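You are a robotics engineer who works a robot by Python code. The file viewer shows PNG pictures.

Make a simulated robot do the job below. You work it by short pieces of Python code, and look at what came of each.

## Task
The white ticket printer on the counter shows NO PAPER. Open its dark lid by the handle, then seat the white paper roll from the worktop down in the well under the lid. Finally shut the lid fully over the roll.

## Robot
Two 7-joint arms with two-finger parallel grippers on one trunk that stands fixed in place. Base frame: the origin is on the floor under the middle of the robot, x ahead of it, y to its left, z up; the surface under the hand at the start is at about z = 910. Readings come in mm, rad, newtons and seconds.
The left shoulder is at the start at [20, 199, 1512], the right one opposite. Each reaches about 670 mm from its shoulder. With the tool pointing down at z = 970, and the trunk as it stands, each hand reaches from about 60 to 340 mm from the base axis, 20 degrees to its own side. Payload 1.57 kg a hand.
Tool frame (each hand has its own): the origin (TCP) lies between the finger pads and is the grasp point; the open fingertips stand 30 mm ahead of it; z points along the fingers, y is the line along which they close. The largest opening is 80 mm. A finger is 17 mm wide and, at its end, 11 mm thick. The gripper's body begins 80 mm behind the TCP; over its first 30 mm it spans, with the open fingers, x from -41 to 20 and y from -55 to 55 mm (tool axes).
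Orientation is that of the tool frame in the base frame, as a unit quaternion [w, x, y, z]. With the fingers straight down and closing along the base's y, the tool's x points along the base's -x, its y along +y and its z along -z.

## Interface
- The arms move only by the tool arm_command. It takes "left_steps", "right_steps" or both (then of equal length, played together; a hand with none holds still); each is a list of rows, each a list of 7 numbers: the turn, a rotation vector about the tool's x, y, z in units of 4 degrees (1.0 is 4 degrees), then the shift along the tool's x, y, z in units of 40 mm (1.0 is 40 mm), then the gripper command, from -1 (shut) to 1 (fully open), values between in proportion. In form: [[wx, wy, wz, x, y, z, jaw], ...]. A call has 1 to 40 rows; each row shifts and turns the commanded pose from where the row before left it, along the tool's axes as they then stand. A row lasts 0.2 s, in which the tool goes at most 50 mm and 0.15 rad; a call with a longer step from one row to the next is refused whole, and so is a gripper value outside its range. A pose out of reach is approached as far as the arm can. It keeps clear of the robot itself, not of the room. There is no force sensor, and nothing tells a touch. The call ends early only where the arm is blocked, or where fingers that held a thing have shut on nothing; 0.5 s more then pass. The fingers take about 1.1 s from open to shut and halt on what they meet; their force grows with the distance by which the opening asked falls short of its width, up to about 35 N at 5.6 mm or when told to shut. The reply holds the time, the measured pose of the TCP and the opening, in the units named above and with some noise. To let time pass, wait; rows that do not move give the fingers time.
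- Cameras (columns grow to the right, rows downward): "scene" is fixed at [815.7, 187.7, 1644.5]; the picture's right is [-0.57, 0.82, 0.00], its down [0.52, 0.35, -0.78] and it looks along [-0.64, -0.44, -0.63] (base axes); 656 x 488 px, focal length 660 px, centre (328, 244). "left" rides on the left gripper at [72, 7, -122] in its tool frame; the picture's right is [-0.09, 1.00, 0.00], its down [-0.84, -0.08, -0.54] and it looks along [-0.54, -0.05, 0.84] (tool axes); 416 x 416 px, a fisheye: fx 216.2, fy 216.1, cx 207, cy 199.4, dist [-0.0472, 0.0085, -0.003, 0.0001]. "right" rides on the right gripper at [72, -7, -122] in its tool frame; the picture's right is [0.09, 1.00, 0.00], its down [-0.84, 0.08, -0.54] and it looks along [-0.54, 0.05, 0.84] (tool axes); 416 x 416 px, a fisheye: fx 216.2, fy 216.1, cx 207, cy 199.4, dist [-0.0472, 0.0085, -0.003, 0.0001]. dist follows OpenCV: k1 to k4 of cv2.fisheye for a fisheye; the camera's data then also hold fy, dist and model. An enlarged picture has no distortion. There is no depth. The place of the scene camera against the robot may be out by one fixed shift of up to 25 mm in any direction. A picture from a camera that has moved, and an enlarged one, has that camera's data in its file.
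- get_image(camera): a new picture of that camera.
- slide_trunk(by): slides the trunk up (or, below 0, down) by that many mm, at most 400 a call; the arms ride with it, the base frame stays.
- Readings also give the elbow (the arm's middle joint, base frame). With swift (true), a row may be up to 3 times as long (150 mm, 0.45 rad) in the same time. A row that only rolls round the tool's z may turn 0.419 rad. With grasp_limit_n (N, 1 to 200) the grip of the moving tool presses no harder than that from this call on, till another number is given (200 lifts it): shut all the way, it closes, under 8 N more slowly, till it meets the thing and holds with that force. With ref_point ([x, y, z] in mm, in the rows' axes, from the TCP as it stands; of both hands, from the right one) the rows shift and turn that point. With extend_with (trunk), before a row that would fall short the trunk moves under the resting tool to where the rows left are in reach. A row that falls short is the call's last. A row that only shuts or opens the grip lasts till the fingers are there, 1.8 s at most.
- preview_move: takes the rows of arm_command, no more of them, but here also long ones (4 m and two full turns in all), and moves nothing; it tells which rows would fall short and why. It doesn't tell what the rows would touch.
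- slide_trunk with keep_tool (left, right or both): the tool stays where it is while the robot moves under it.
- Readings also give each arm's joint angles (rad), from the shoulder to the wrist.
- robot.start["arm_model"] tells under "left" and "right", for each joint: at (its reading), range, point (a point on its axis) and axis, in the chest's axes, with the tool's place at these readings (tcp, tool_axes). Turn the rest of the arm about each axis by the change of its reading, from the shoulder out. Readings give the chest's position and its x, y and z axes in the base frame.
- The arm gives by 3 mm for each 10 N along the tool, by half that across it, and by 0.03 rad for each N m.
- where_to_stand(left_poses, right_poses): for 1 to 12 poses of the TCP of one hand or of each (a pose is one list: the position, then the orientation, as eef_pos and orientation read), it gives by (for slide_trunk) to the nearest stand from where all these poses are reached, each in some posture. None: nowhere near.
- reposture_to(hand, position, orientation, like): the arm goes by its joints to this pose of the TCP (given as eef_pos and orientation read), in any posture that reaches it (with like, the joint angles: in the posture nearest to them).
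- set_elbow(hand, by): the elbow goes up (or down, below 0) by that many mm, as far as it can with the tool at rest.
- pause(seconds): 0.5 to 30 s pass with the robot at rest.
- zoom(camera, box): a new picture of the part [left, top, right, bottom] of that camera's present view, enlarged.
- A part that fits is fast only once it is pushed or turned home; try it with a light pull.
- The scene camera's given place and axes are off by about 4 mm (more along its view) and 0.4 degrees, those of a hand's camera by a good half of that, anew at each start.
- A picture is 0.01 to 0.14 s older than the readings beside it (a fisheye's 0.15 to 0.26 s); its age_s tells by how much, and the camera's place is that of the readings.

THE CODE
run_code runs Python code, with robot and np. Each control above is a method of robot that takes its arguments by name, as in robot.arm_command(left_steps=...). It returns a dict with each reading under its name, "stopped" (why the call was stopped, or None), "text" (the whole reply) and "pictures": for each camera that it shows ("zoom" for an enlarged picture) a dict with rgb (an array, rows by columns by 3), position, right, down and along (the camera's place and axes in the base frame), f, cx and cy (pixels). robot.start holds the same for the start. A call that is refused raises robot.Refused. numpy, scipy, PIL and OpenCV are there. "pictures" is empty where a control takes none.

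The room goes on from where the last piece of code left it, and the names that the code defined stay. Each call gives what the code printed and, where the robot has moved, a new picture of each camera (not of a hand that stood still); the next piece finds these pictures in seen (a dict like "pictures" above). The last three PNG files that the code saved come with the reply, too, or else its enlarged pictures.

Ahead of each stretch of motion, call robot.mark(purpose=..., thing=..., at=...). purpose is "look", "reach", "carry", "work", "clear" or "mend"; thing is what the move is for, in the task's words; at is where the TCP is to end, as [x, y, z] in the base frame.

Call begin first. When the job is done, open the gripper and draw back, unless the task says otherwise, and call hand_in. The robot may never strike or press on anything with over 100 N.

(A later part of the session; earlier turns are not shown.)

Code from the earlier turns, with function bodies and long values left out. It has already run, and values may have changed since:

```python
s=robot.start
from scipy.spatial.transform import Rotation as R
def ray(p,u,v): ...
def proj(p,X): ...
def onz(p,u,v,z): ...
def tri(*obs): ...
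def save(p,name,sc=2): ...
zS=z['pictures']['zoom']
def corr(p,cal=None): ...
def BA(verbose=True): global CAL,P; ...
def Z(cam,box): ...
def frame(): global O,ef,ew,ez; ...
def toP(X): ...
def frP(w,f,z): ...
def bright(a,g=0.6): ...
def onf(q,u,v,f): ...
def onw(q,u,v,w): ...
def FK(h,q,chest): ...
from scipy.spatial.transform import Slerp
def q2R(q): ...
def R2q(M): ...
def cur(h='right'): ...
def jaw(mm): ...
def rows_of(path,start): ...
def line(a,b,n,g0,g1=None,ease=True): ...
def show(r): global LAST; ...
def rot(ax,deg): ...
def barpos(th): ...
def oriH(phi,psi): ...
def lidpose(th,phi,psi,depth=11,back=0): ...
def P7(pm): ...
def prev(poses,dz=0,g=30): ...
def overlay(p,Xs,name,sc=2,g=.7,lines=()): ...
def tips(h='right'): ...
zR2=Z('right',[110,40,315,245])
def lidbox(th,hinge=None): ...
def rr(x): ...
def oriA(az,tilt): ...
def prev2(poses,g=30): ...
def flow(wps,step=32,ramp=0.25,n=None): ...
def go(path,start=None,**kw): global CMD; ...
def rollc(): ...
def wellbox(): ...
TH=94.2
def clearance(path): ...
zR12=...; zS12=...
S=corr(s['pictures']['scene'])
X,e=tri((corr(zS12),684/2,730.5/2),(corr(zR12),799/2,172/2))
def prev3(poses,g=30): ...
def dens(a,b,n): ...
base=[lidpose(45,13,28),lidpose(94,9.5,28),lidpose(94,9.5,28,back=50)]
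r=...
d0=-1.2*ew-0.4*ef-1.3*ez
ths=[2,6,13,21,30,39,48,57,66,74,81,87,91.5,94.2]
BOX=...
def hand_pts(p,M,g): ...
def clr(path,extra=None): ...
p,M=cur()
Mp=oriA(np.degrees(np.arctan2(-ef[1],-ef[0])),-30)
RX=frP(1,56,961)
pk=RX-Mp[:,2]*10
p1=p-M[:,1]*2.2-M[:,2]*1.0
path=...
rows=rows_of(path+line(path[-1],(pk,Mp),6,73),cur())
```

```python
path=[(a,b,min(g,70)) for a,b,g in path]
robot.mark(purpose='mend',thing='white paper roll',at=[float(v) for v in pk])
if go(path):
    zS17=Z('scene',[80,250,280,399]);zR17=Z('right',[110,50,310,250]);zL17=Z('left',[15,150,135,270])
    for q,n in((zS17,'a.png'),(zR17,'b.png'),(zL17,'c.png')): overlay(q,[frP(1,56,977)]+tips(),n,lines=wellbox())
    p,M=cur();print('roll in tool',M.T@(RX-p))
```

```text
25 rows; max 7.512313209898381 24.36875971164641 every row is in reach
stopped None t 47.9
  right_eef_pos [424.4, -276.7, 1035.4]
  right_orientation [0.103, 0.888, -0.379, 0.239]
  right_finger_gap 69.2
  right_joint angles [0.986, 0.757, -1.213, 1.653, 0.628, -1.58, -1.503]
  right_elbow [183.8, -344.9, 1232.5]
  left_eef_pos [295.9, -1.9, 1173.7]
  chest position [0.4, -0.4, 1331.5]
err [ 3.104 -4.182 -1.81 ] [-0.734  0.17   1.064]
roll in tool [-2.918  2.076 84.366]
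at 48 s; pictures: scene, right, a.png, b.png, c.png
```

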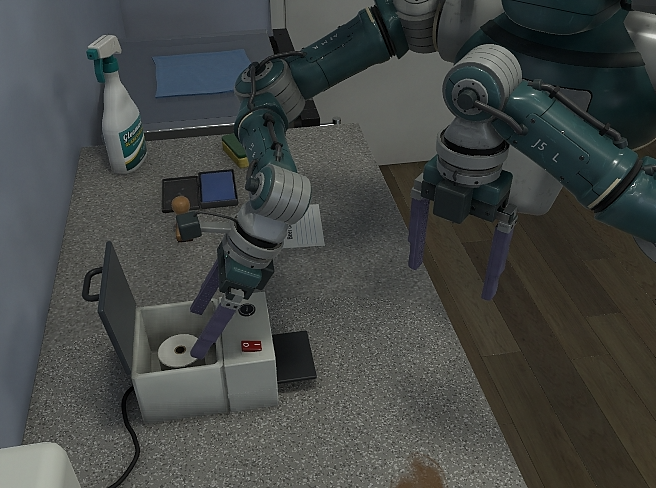

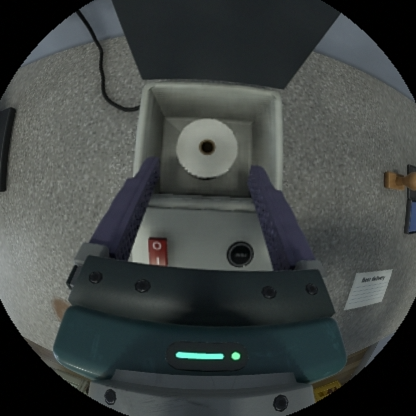

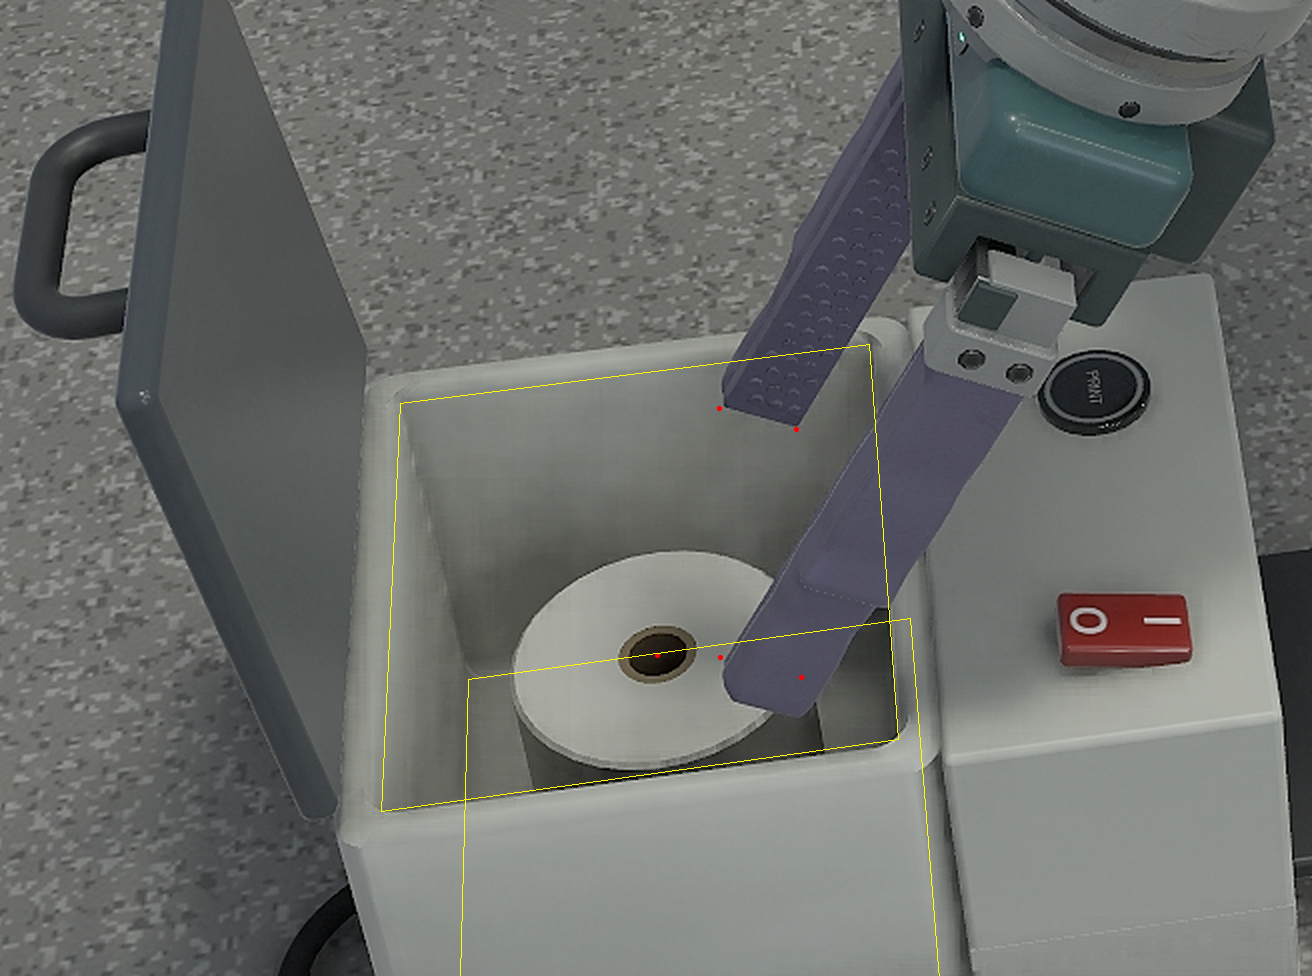

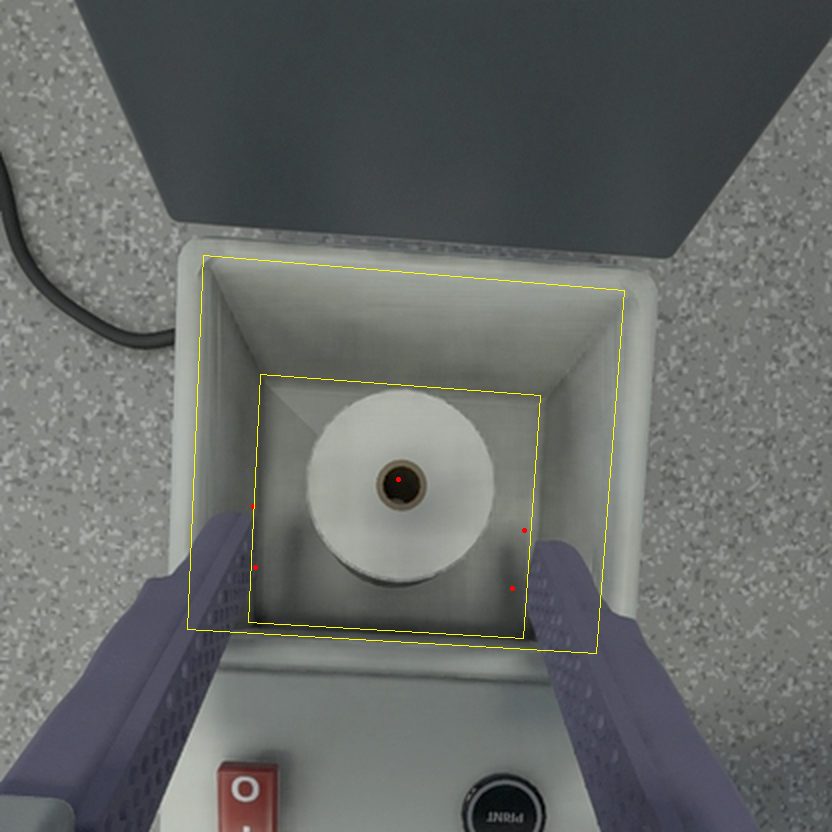

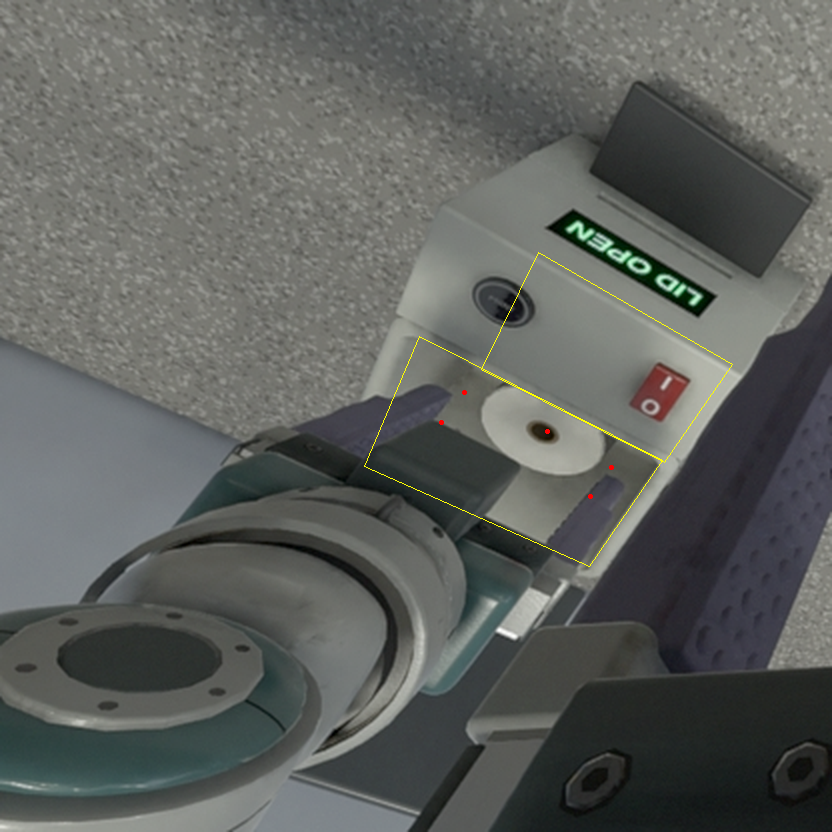

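```python
RX=frP(0.8,56.3,961.5);pk=RX-Mp[:,2]*10
p,M=cur()
path=flow([(p,M,69.5),(pk-Mp[:,2]*50,Mp,69.5),(pk,Mp,69.5)],n=7)+[(pk,Mp,0)]
print(clr(path))
robot.mark(purpose='mend',thing='white paper roll',at=[float(v) for v in pk])
if go(path,grasp_limit_n=22):
    GRASP=cur()
    zS18=Z('scene',[80,250,280,399]);zR18=Z('right',[110,80,310,280]);zL18=Z('left',[15,150,135,270])
    for q,n in((zS18,'a.png'),(zR18,'b.png'),(zL18,'c.png')): overlay(q,[frP(1,56,977)]+tips(),n,lines=wellbox())
    p,M=cur();print('roll in tool',M.T@(RX-p))
```

```text
ws:6 ws:8 ws:6 wp:5 wp:5 ws:5 ws:5 switch:9
8 rows; max 0.7311960393744813 13.205327361609541 every row is in reach
stopped None t 50.6
  right_eef_pos [447.3, -302.1, 970.4]
  right_orientation [0.101, 0.892, -0.369, 0.239]
  right_finger_gap 59.3
  right_joint angles [0.913, 0.677, -1.25, 1.311, 0.571, -1.281, -1.609]
  right_elbow [182.8, -326.8, 1212.7]
  left_eef_pos [295.9, -1.9, 1173.7]
  chest position [0.4, -0.4, 1331.5]
err [1.515 0.366 0.24 ] [-0.21   0.089 -0.073]
roll in tool [ 0.179  1.477 10.397]
at 51 s; pictures: scene, right, a.png, b.png, c.png
```

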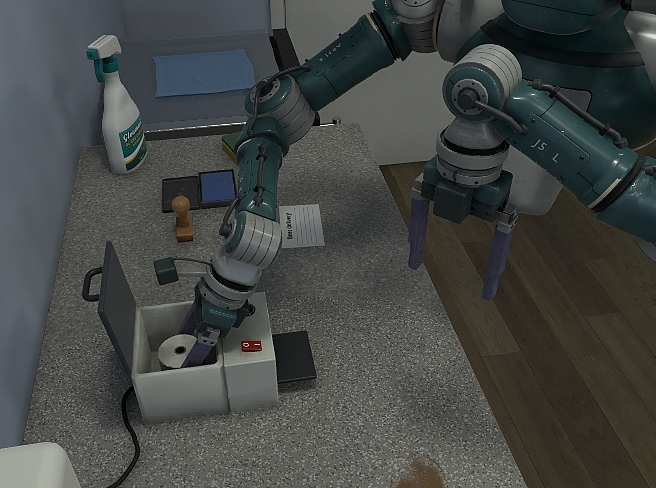

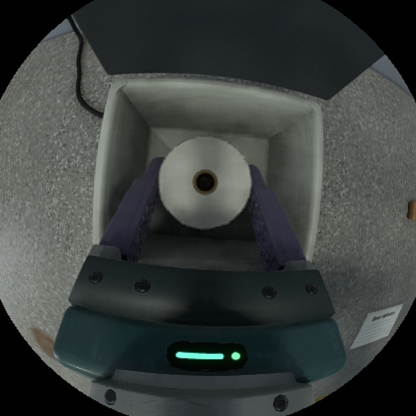

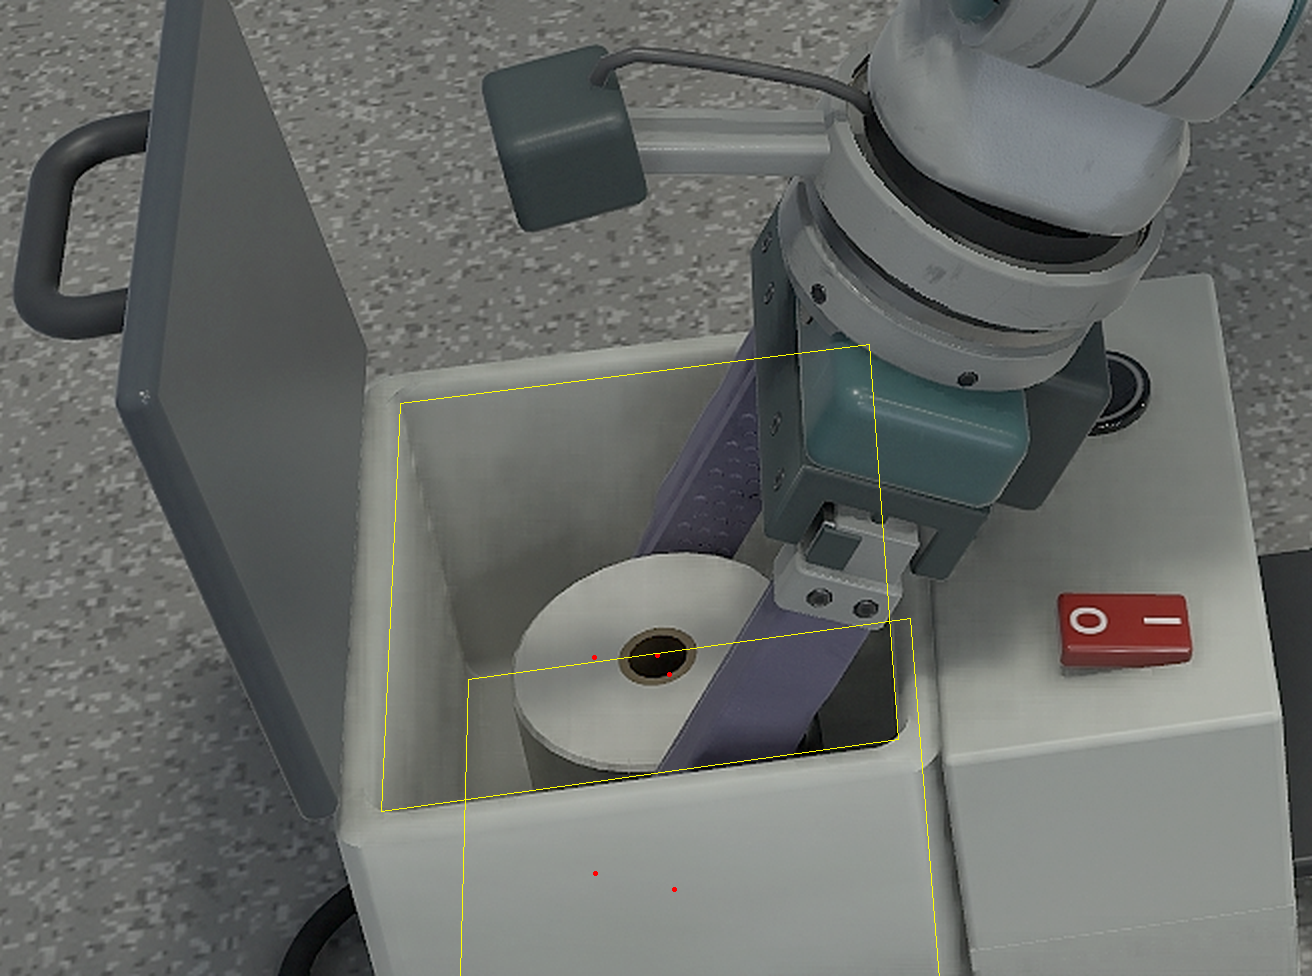

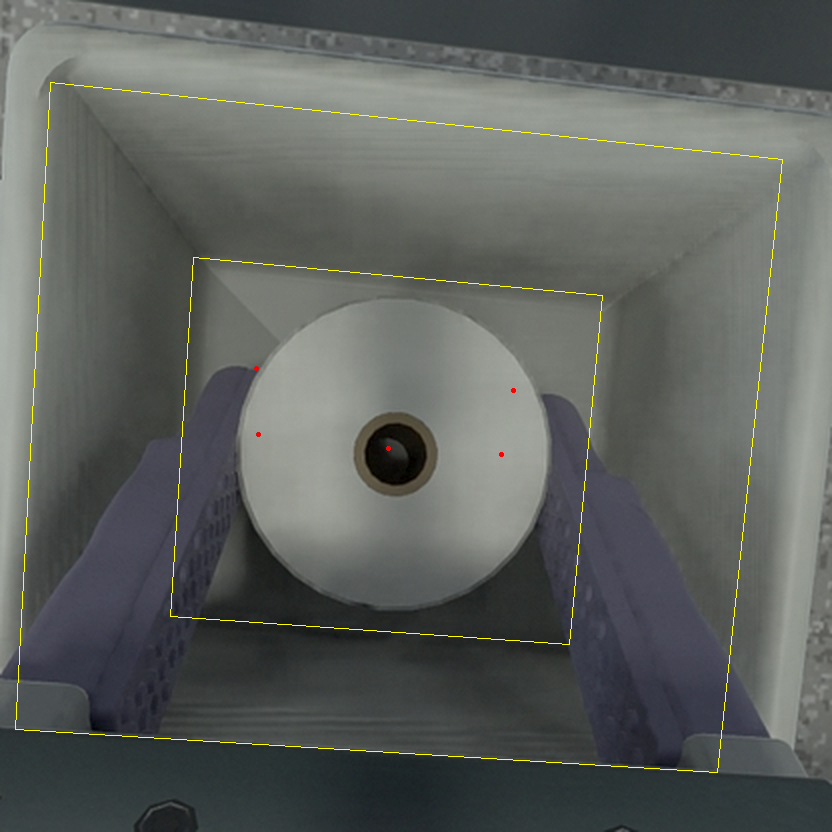

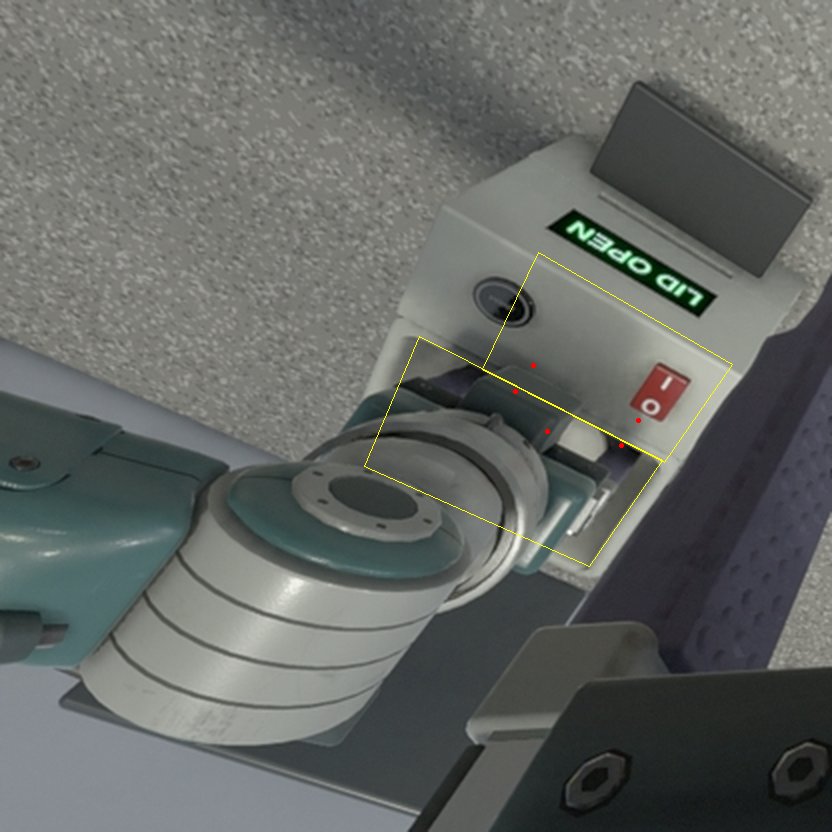

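```python
p,M=cur();q=corr(zS18)
for uv in((488,128),(523,230),(646,200),(612,100)):
    X=frP(*onw(q,uv[0]/2,uv[1]/2,21));print('cam corner',M.T@(X-p))
OFF=M.T@(frP(1.8,56.3,947)-p);AX=M.T@ez;print(OFF,AX)
e1=np.cross(AX,[0,1,0]);e1/=np.linalg.norm(e1);e2=np.cross(AX,e1)
RP=[np.array([OFF+AX*h+30*(e1*np.cos(a)+e2*np.sin(a)) for a in np.linspace(0,2*np.pi,33)]) for h in(29.5,-29.5)]
def rollc(): p,M=cur();return [p+r@M.T for r in RP]
AZ=np.degrees(np.arctan2(-ew[1],-ew[0]))%360
Ml=oriA(AZ,60);print('axis at lay',Ml@AX)
LC=frP(-150,170,941)
sl=Slerp([0,1],R.from_matrix([M,Ml]))
def at(c,u): Mu=sl(u).as_matrix();return (c-Mu@OFF,Mu,0)
path=flow([(p,M,0),at(frP(1,57,1000),0),at(frP(-3,64,1055),0.03),at(frP(-60,115,1078),.4),at(frP(-135,165,1045),.78),at(frP(-150,170,985),.97),at(LC+[0,0,10],1)],step=32)
print(clr(path+[at(LC,1)]));print(clr(path,np.vstack(RP)))
rows=rows_of(path+[at(LC,1)],cur());print(len(rows),np.linalg.norm(np.array(rows)[:,:3],axis=1).max()*4,robot.preview_move(right_steps=rows)['text'])
print([round(float(np.linalg.norm(a-210*b[:,2]-[20,-199,1331]))) for a,b,_ in path])
```

```text
cam corner [  96.437  -18.051 -139.628]
cam corner [  81.955  -18.145 -119.1  ]
cam corner [  64.219  -18.115 -133.556]
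cam corner [  78.743  -18.023 -153.445]
[-7.089  0.422 22.939] [ 0.501  0.004 -0.865]
axis at lay [-0.709 -0.705 -0.002]
ws:8 ws:8 ws:8 ws:13 ws:21 lid:41 lid:45 lid:49 wp:51 wp:52 front:54 front:56 front:59 front:62 front:64 front:67 front:68 front:69 front:69 front:70 front:70 stamp:60 stamp:49 stamp:53 top:55 top:43 top:31 top:23 top:13
ws:8 ws:8 ws:8 ws:13 front:16 front:22 front:28 front:32 wp:32 wp:31 wp:31 wp:31 front:32 front:32 front:32 front:33 front:35 front:38 front:41 front:44 front:47 front:49 stamp:49 stamp:53 top:43 top:30 top:18 top:10
29 7.483207127606627 every row is in reach
[393, 388, 382, 375, 366, 357, 352, 346, 340, 334, 328, 323, 318, 314, 310, 306, 305, 306, 309, 316, 325, 338, 351, 364, 375, 386, 394, 401]
at 51 s; pictures: scene
```

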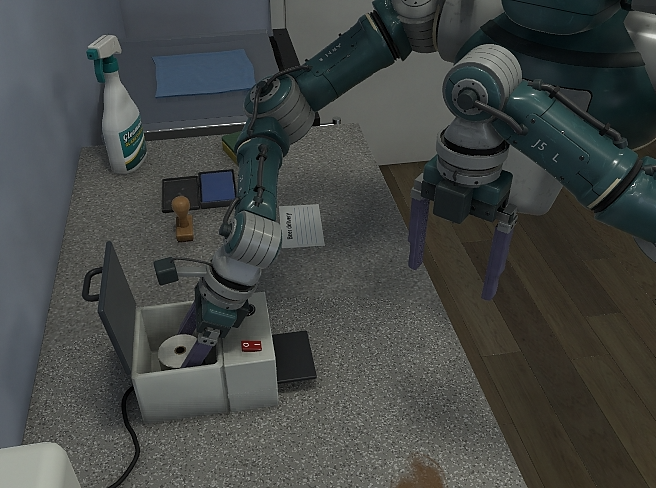

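```python
robot.mark(purpose='mend',thing='white paper roll',at=[float(v) for v in at(LC,1)[0]])
if go(path):
    zS19=Z('scene',[150,170,350,319]);zR19=Z('right',[110,80,310,280]);zL19=Z('left',[5,80,115,190])
    for q,n in((zS19,'a.png'),(zR19,'b.png'),(zL19,'c.png')): overlay(q,tips(),n,lines=rollc())
    p,M=cur();print('centre',toP(p+M@OFF),'axis',M@AX)
```

```text
28 rows; max 7.483207127606627 26.296622692163133 every row is in reach
stopped None t 57.4
  right_eef_pos [246.3, -351.5, 955.0]
  right_orientation [0.462, -0.334, 0.799, 0.191]
  right_finger_gap 59.3
  right_joint angles [-0.295, 0.468, 0.703, 1.248, 1.614, -1.464, -1.766]
  right_elbow [-19.5, -323.9, 1129.9]
  left_eef_pos [295.9, -1.8, 1173.7]
  chest position [-0.3, 0.6, 1333.0]
err [-1.268 -0.604 -1.33 ] [-0.097  0.006 -0.281]
centre [-151.27   169.469  949.666] axis [-0.707 -0.708 -0.001]
at 57 s; pictures: scene, right, a.png, b.png, c.png
```

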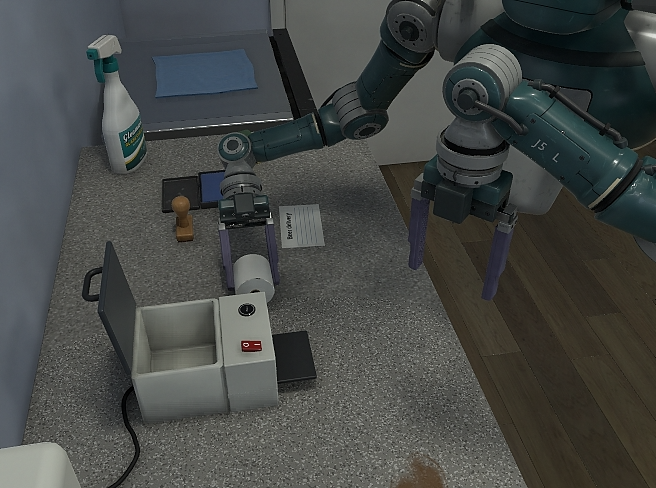

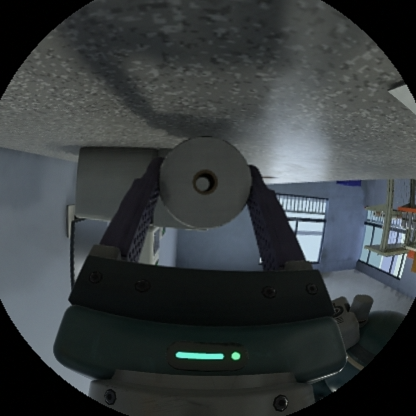

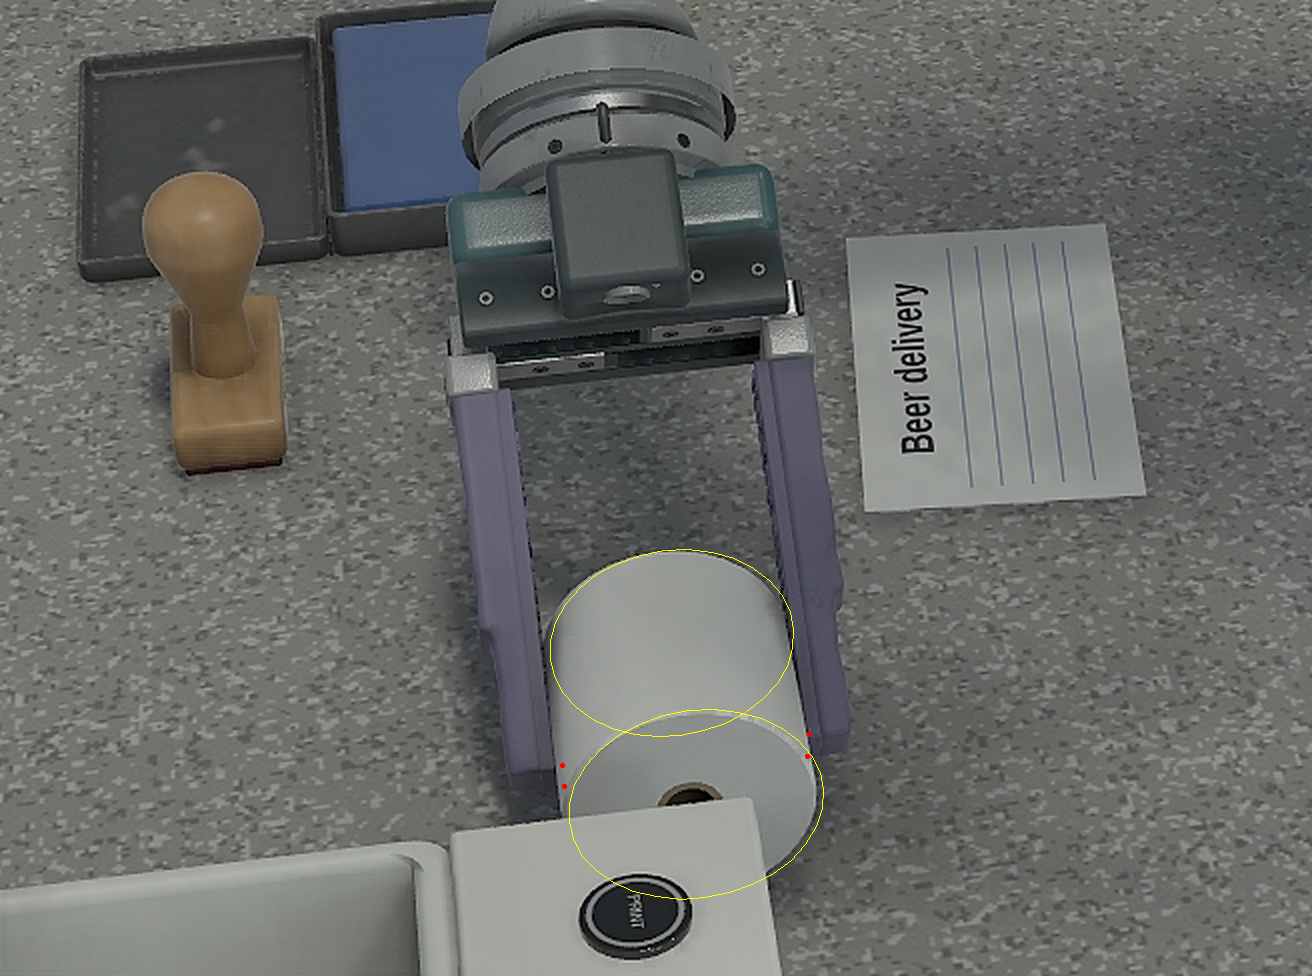

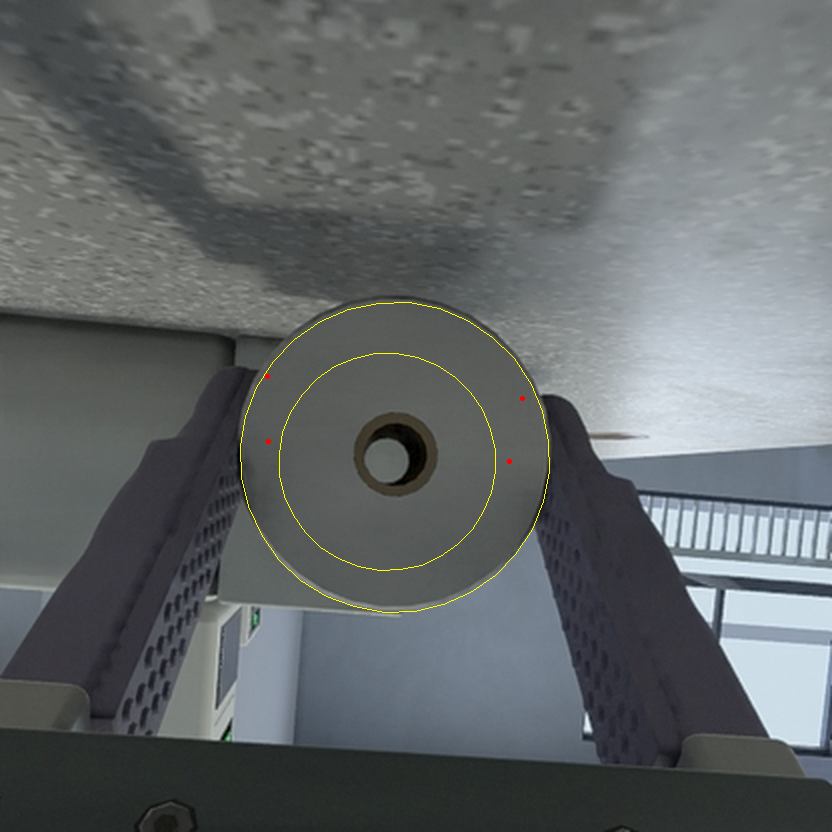

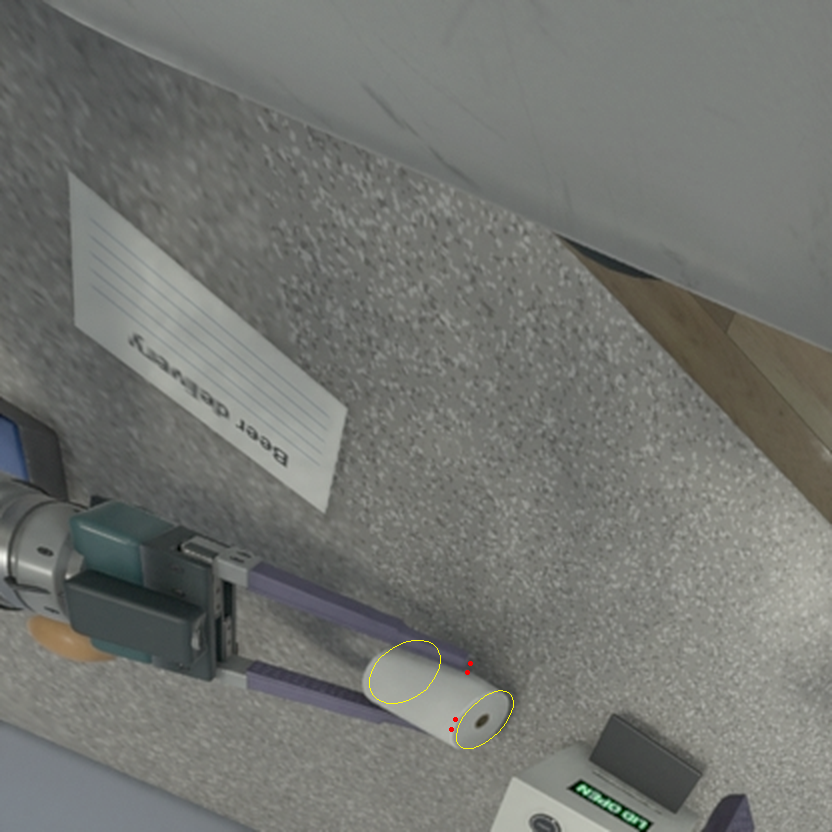

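```python
for a,b in(((865,511),(326,514)),((1145,494),(347,408)),((846,238),(75,325)),((1106,224),(68,171))):
    X,e=tri((corr(zS19),a[0]/2,a[1]/2),(corr(zL19),b[0]/2,b[1]/2));print(toP(X),e)
print('printer foot, hand camera',onw(corr(zR19),100/2,323/2,-64),onw(corr(zR19),258/2,337/2,-64),'top',onw(corr(zR19),250/2,603/2,-64))
print('printer foot, scene',onw(corr(zS),501,401,64),onw(corr(zS),360,418,64))
print('earlier hand',onw(corr(zR2),1083/3,316/3,-64),onw(corr(zR2),803/3,263/3,-64))
```

```text
[-273.566  227.23   910.2  ] [1.1, 1.1]
[-269.134  303.171  908.5  ] [1.2, 1.2]
[-401.616  238.553  910.3  ] [2.0, 2.0]
[-395.629  314.775  909.8  ] [2.2, 2.2]
printer foot, hand camera [-64.     67.276 909.28 ] [-64.    121.838 909.02 ] top [ -64.     125.906 1003.219]
printer foot, scene [ 64.    178.289 908.759] [ 64.    113.601 911.912]
earlier hand [-64.    174.622 910.49 ] [-64.    112.472 915.471]
at 57 s; pictures: none, as the robot has not moved
```

```python
p,M=cur();p2=p+[0,0,-10.0]
robot.mark(purpose='mend',thing='white paper roll',at=[float(v) for v in p2])
if go([(p+[0,0,-5],M,0),(p+[0,0,-8.5],M,0),(p2,M,0),(p2,M,0),(p2,M,72),(p2,M,72)]):
    zS20=Z('scene',[150,170,350,319]);zR20=Z('right',[110,80,310,280])
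    for q,n in((zS20,'a.png'),(zR20,'b.png')): overlay(q,tips(),n,lines=rollc())
    p,M=cur();print('centre',toP(p+M@OFF),'axis',M@AX)
```

```text
6 rows; max 0.0 4.999999999999999 every row is in reach
stopped None t 59.1
  right_eef_pos [247.1, -351.2, 944.1]
  right_orientation [0.462, -0.334, 0.799, 0.191]
  right_finger_gap 72.0
  right_joint angles [-0.272, 0.468, 0.689, 1.19, 1.609, -1.459, -1.81]
  right_elbow [-14.9, -320.7, 1125.7]
  left_eef_pos [295.9, -1.9, 1173.7]
  chest position [-0.3, 0.5, 1333.0]
err [ 0.778 -0.354 -0.9  ] [0. 0. 0.]
centre [-150.492  169.115  938.766] axis [-0.707 -0.708 -0.001]
at 59 s; pictures: scene, right, a.png, b.png
```

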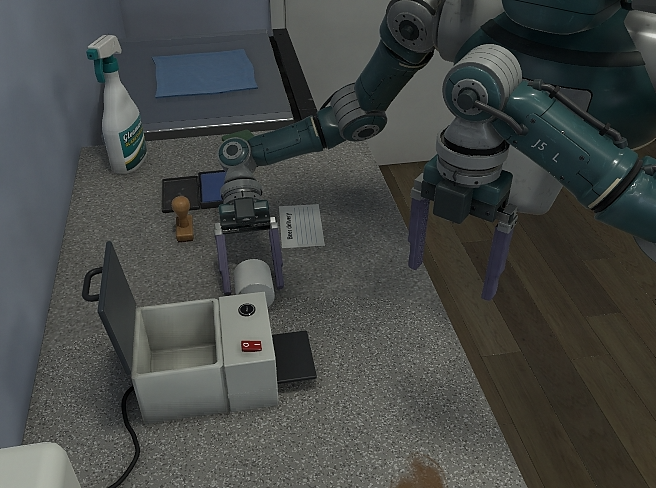

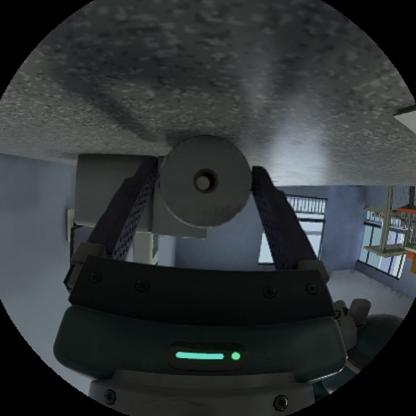

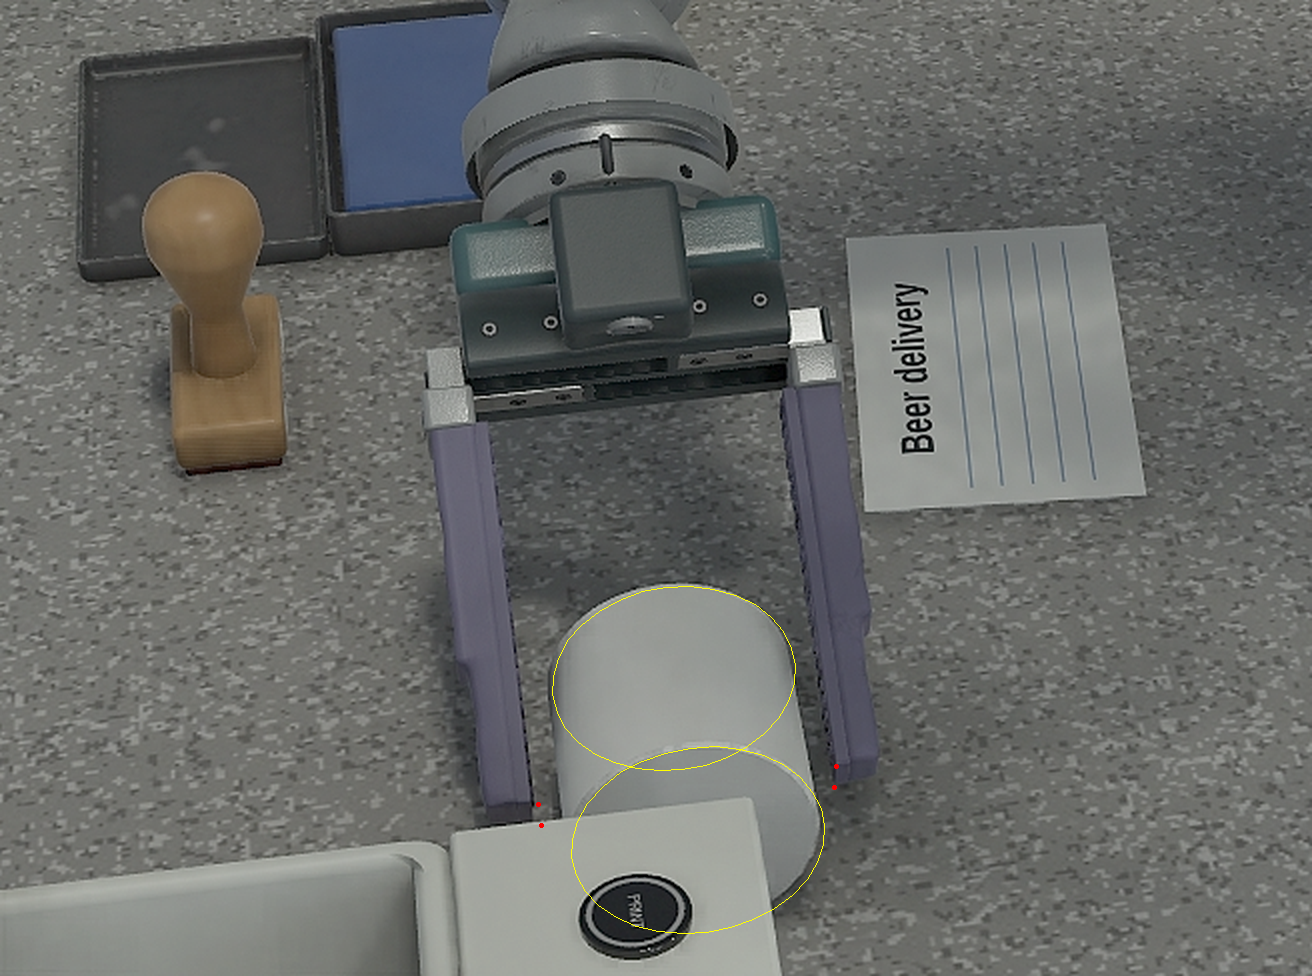

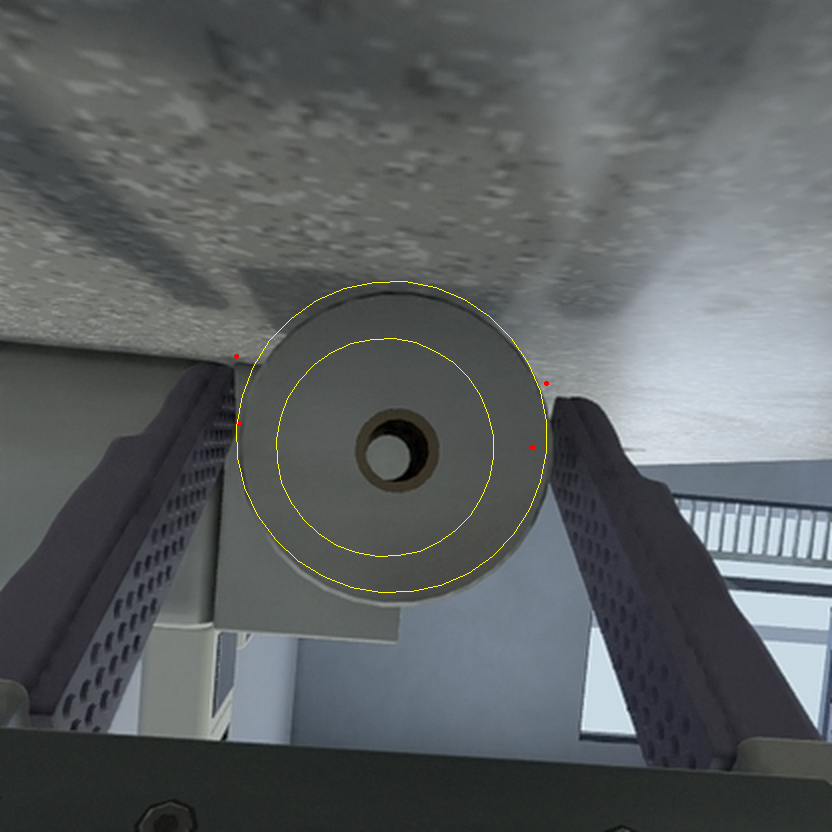

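```python
zR21=Z('right',[110,80,310,280])
def hole(p,box):
    a=p['rgb'][box[1]:box[3],box[0]:box[2]].astype(float);m=(a[...,0]-a[...,2])>0.3*a[...,0];m&=a[...,0]>25
    y,x=np.nonzero(m);return x.mean()+box[0],y.mean()+box[1]
print(hole(zR20,[160,190,240,260]),hole(zR21,[160,190,240,260]))
p,M=cur();LC=frP(-151,168.7,940)
Mr=oriA(AZ-90,10);rg=LC-Mr[:,2]*16;fw=frP(0,56,947)-Mr[:,2]*16
def tip(c,Mx,g): return (c-Mx[:,2]*25,Mx,g)
path=flow([(p,M,72),tip(LC+[0,0,22],oriA(AZ,50),80),tip(LC+[0,0,52],oriA(AZ-12,36),80),tip(LC+[0,0,58],oriA(AZ-50,18),80),(rg-Mr[:,2]*60,Mr,80)],step=34)
print(clr(path))
rows=rows_of(path,cur());print(len(rows),np.linalg.norm(np.array(rows)[:,:3],axis=1).max()*4,robot.preview_move(right_steps=rows)['text'])
rest=[x[:2] for x in path[::2]]+[path[-1][:2],(rg,Mr),(rg+[0,0,50],Mr),(frP(-135,145,1070),Mr),(frP(-70,95,1085),Mr),(fw+[0,0,105],Mr),(fw,Mr),(fw+[0,0,85],Mr),(frP(-12,60,1135),oriA(180,19)),(frP(-28,18,1175),oriA(215,26)),lidpose(TH,9.5,28,back=45),lidpose(TH+1.5,9.5,28),lidpose(50,13,28),lidpose(0,14,28)]
print(prev3(rest)['text'])
BOX['roll']=([-181,139,910],[-121,199,970]);print(clr(path));del BOX['roll']
```

```text
(np.float64(198.12727272727273), np.float64(224.75681818181818)) (np.float64(198.1415525114155), np.float64(225.07077625570776))
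top:17 top:28 top:39 top:51 top:64 top:72 front:70 front:66 front:60 front:54 front:49 front:44 front:40 front:37 front:35 front:34 front:34 front:34 front:35 front:35
20 7.361479801477955 every row is in reach
every row is in reach
roll:7 roll:8 roll:10 roll:10 roll:11 roll:15 roll:17 roll:18 roll:19 roll:20 roll:20 roll:21 roll:20 roll:20 roll:20 roll:19 roll:18 roll:18 roll:17 roll:17
at 59 s; pictures: scene, 173_zoom.png
```

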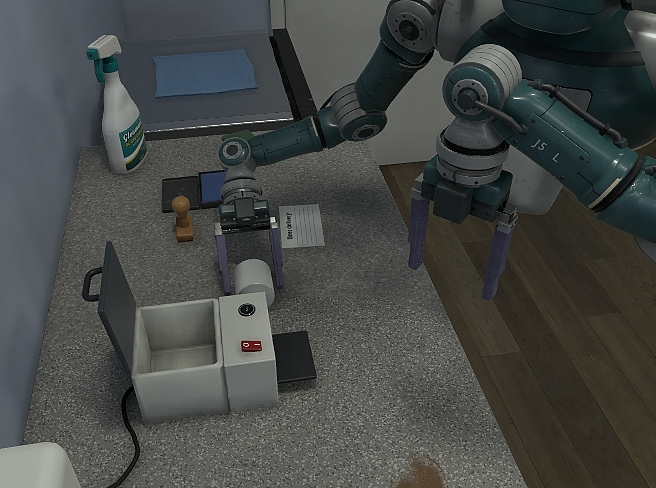

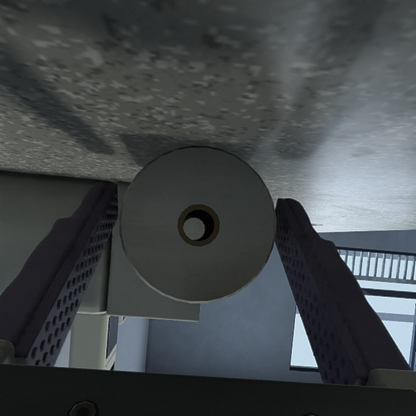

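```python
robot.mark(purpose='mend',thing='white paper roll',at=[float(v) for v in rg])
def lying(c): return [[c+ew*h+30*(ef*np.cos(a)+ez*np.sin(a)) for a in np.linspace(0,2*np.pi,33)] for h in(-29.5,29.5)]
if go(path):
    zS22=Z('scene',[150,190,350,339]);zR22=Z('right',[130,60,290,220]);zL22=Z('left',[35,110,115,190])
    for q,n in((zS22,'a.png'),(zR22,'b.png'),(zL22,'c.png')): overlay(q,tips(),n,lines=lying(LC))
    p,M=cur();print('roll in tool',M.T@(LC-p))
```

```text
20 rows; max 7.361479801477955 14.106204525689794 every row is in reach
stopped None t 63.4
  right_eef_pos [254.7, -326.8, 1015.6]
  right_orientation [0.08, 0.383, 0.92, -0.031]
  right_finger_gap 79.4
  right_joint angles [-0.12, 0.752, 0.082, 2.203, 0.667, -1.885, 1.122]
  right_elbow [26.4, -362.8, 1157.1]
  left_eef_pos [295.9, -1.9, 1173.5]
  chest position [0.7, -0.5, 1330.9]
err [-0.265 -1.412  0.755] [-0.201  0.161  0.258]
roll in tool [ 1.307 -0.01  76.502]
at 63 s; pictures: scene, right, a.png, b.png, c.png
```

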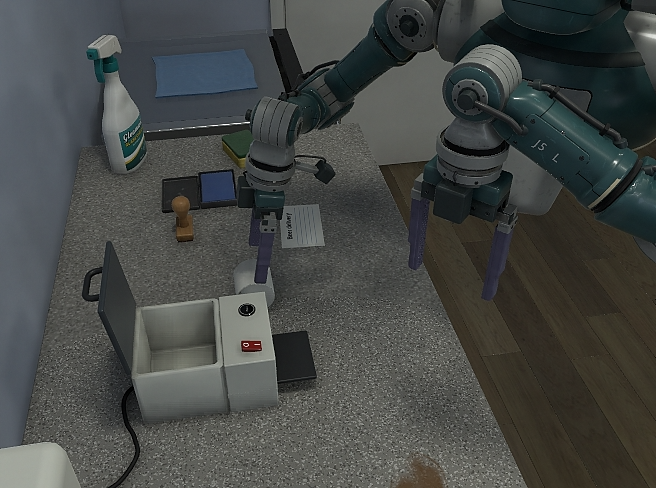

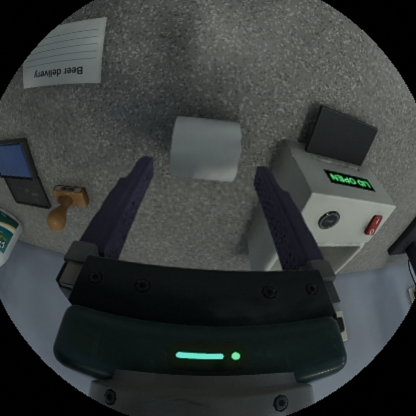

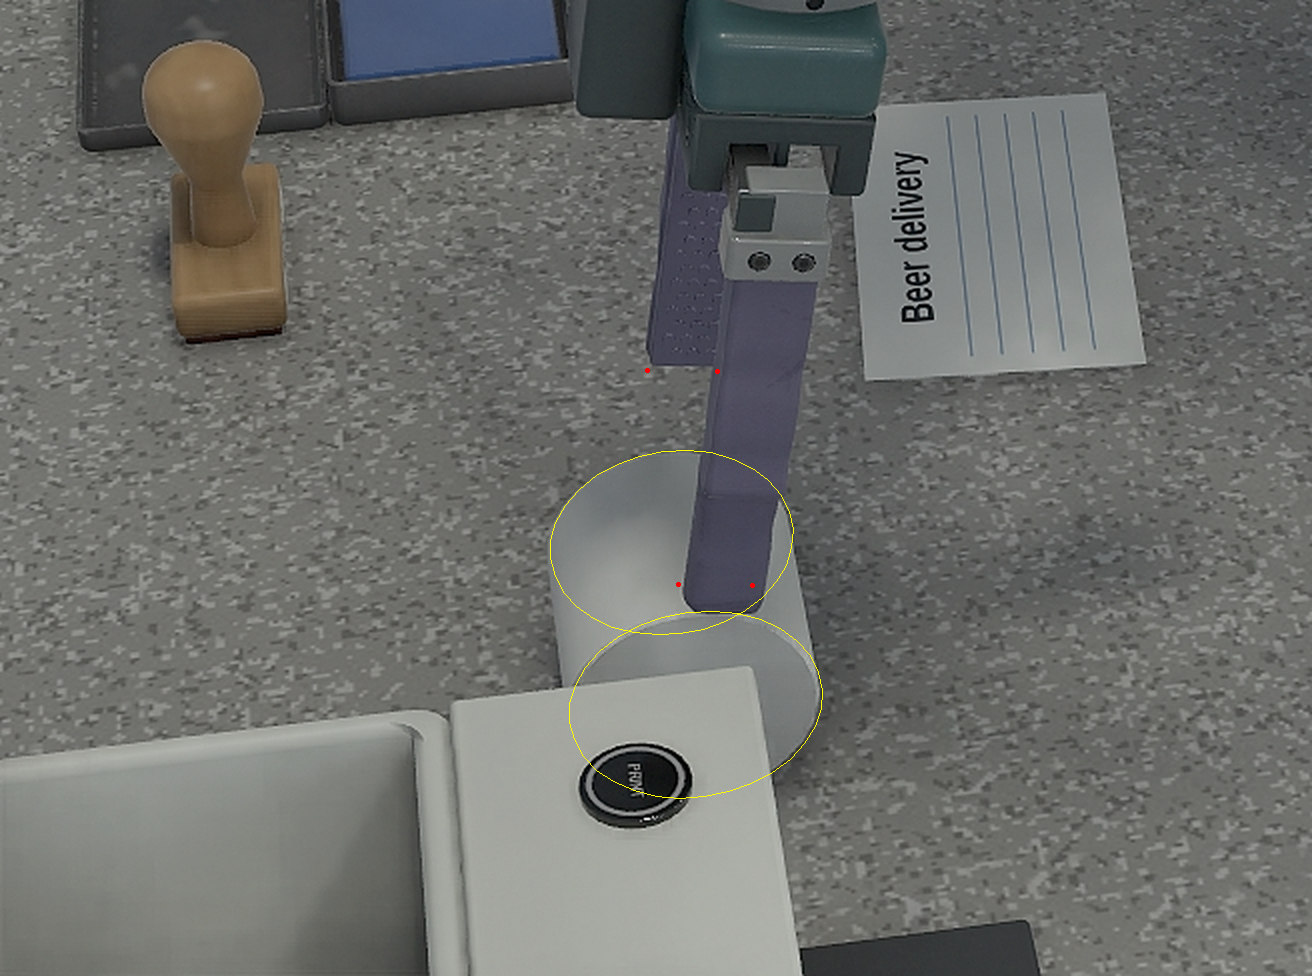

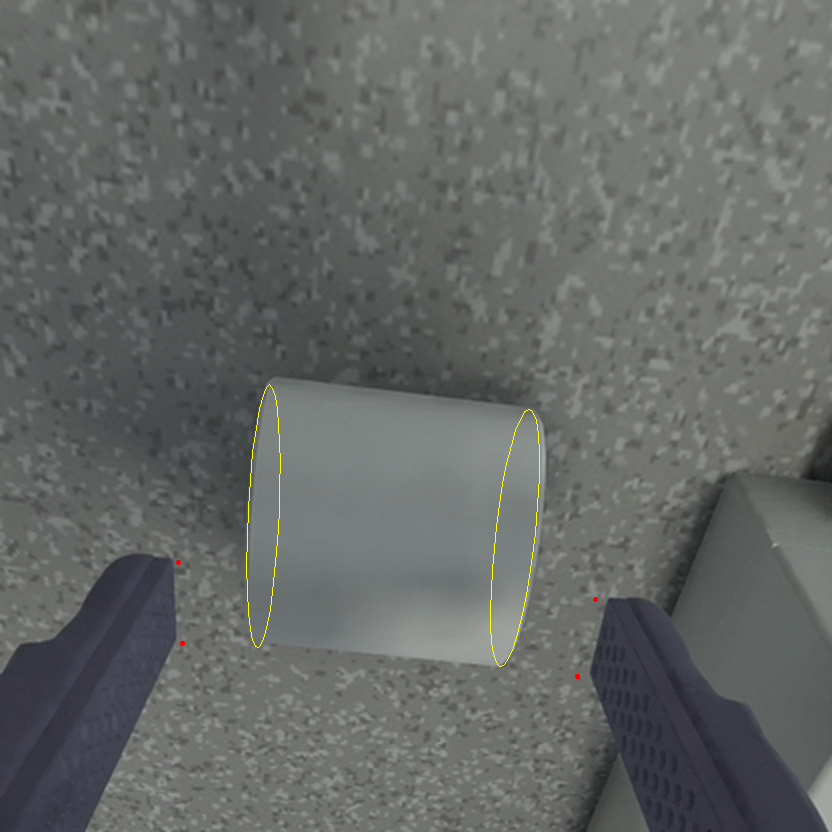

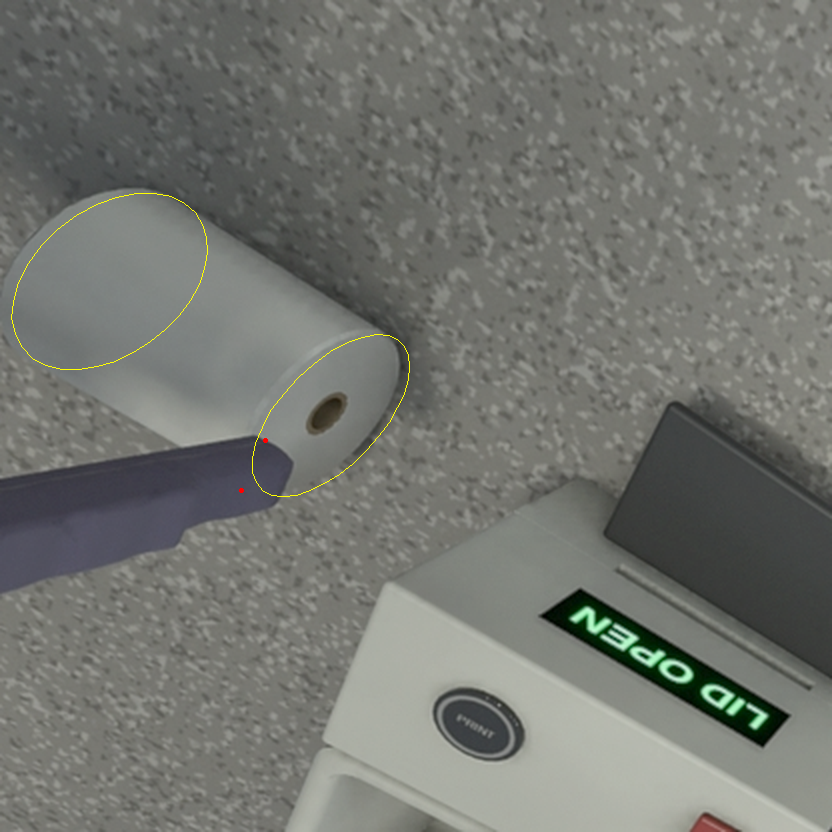

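```python
rg=LC-Mr[:,2]*18
robot.mark(purpose='mend',thing='white paper roll',at=[float(v) for v in rg])
path=line(cur(),(rg,Mr),5,80,74)+[(rg,Mr,0)]
if go(path):
    zS23=Z('scene',[150,190,350,339]);zR23=Z('right',[130,80,290,240])
    for q,n in((zS23,'a.png'),(zR23,'b.png')): overlay(q,tips(),n,lines=lying(LC))
    p,M=cur();OFF=M.T@(LC-p);print('roll in tool',OFF);OFF[1]=0
    RP=[np.array([OFF+[30*np.cos(a),h,30*np.sin(a)] for a in np.linspace(0,2*np.pi,33)]) for h in(29.5,-29.5)]
    def at(c): return (c-Mr@OFF,Mr,0)
    path=flow([(p,M,0),at(frP(-150,166,985)),at(frP(-132,145,1048)),at(frP(-70,100,1068)),at(frP(-10,62,1062)),at(frP(0,56,1046))],step=30)
    print(clr(path,np.vstack(RP)));print(robot.preview_move(right_steps=rows_of(path+[at(frP(0,56,947))],cur()))['text'])
```

```text
6 rows; max 0.09041511255042757 14.512544495137899 every row is in reach
stopped None t 65.9
  right_eef_pos [258.8, -332.4, 958.2]
  right_orientation [0.08, 0.38, 0.921, -0.034]
  right_finger_gap 60.2
  right_joint angles [-0.159, 0.724, -0.026, 2.009, 0.56, -1.644, 1.072]
  right_elbow [18.7, -359.2, 1150.0]
  left_eef_pos [295.9, -1.9, 1173.8]
  chest position [0.7, -0.4, 1331.4]
err [-1.33   1.801  0.473] [ 0.083  0.028 -0.13 ]
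roll in tool [-1.704  1.354 18.776]
top:9 top:27 front:41 front:38 front:40 front:32 front:32 front:35 wp:32 wp:31 lid:26 lid:23
every row is in reach
at 66 s; pictures: scene, right, a.png, b.png
```

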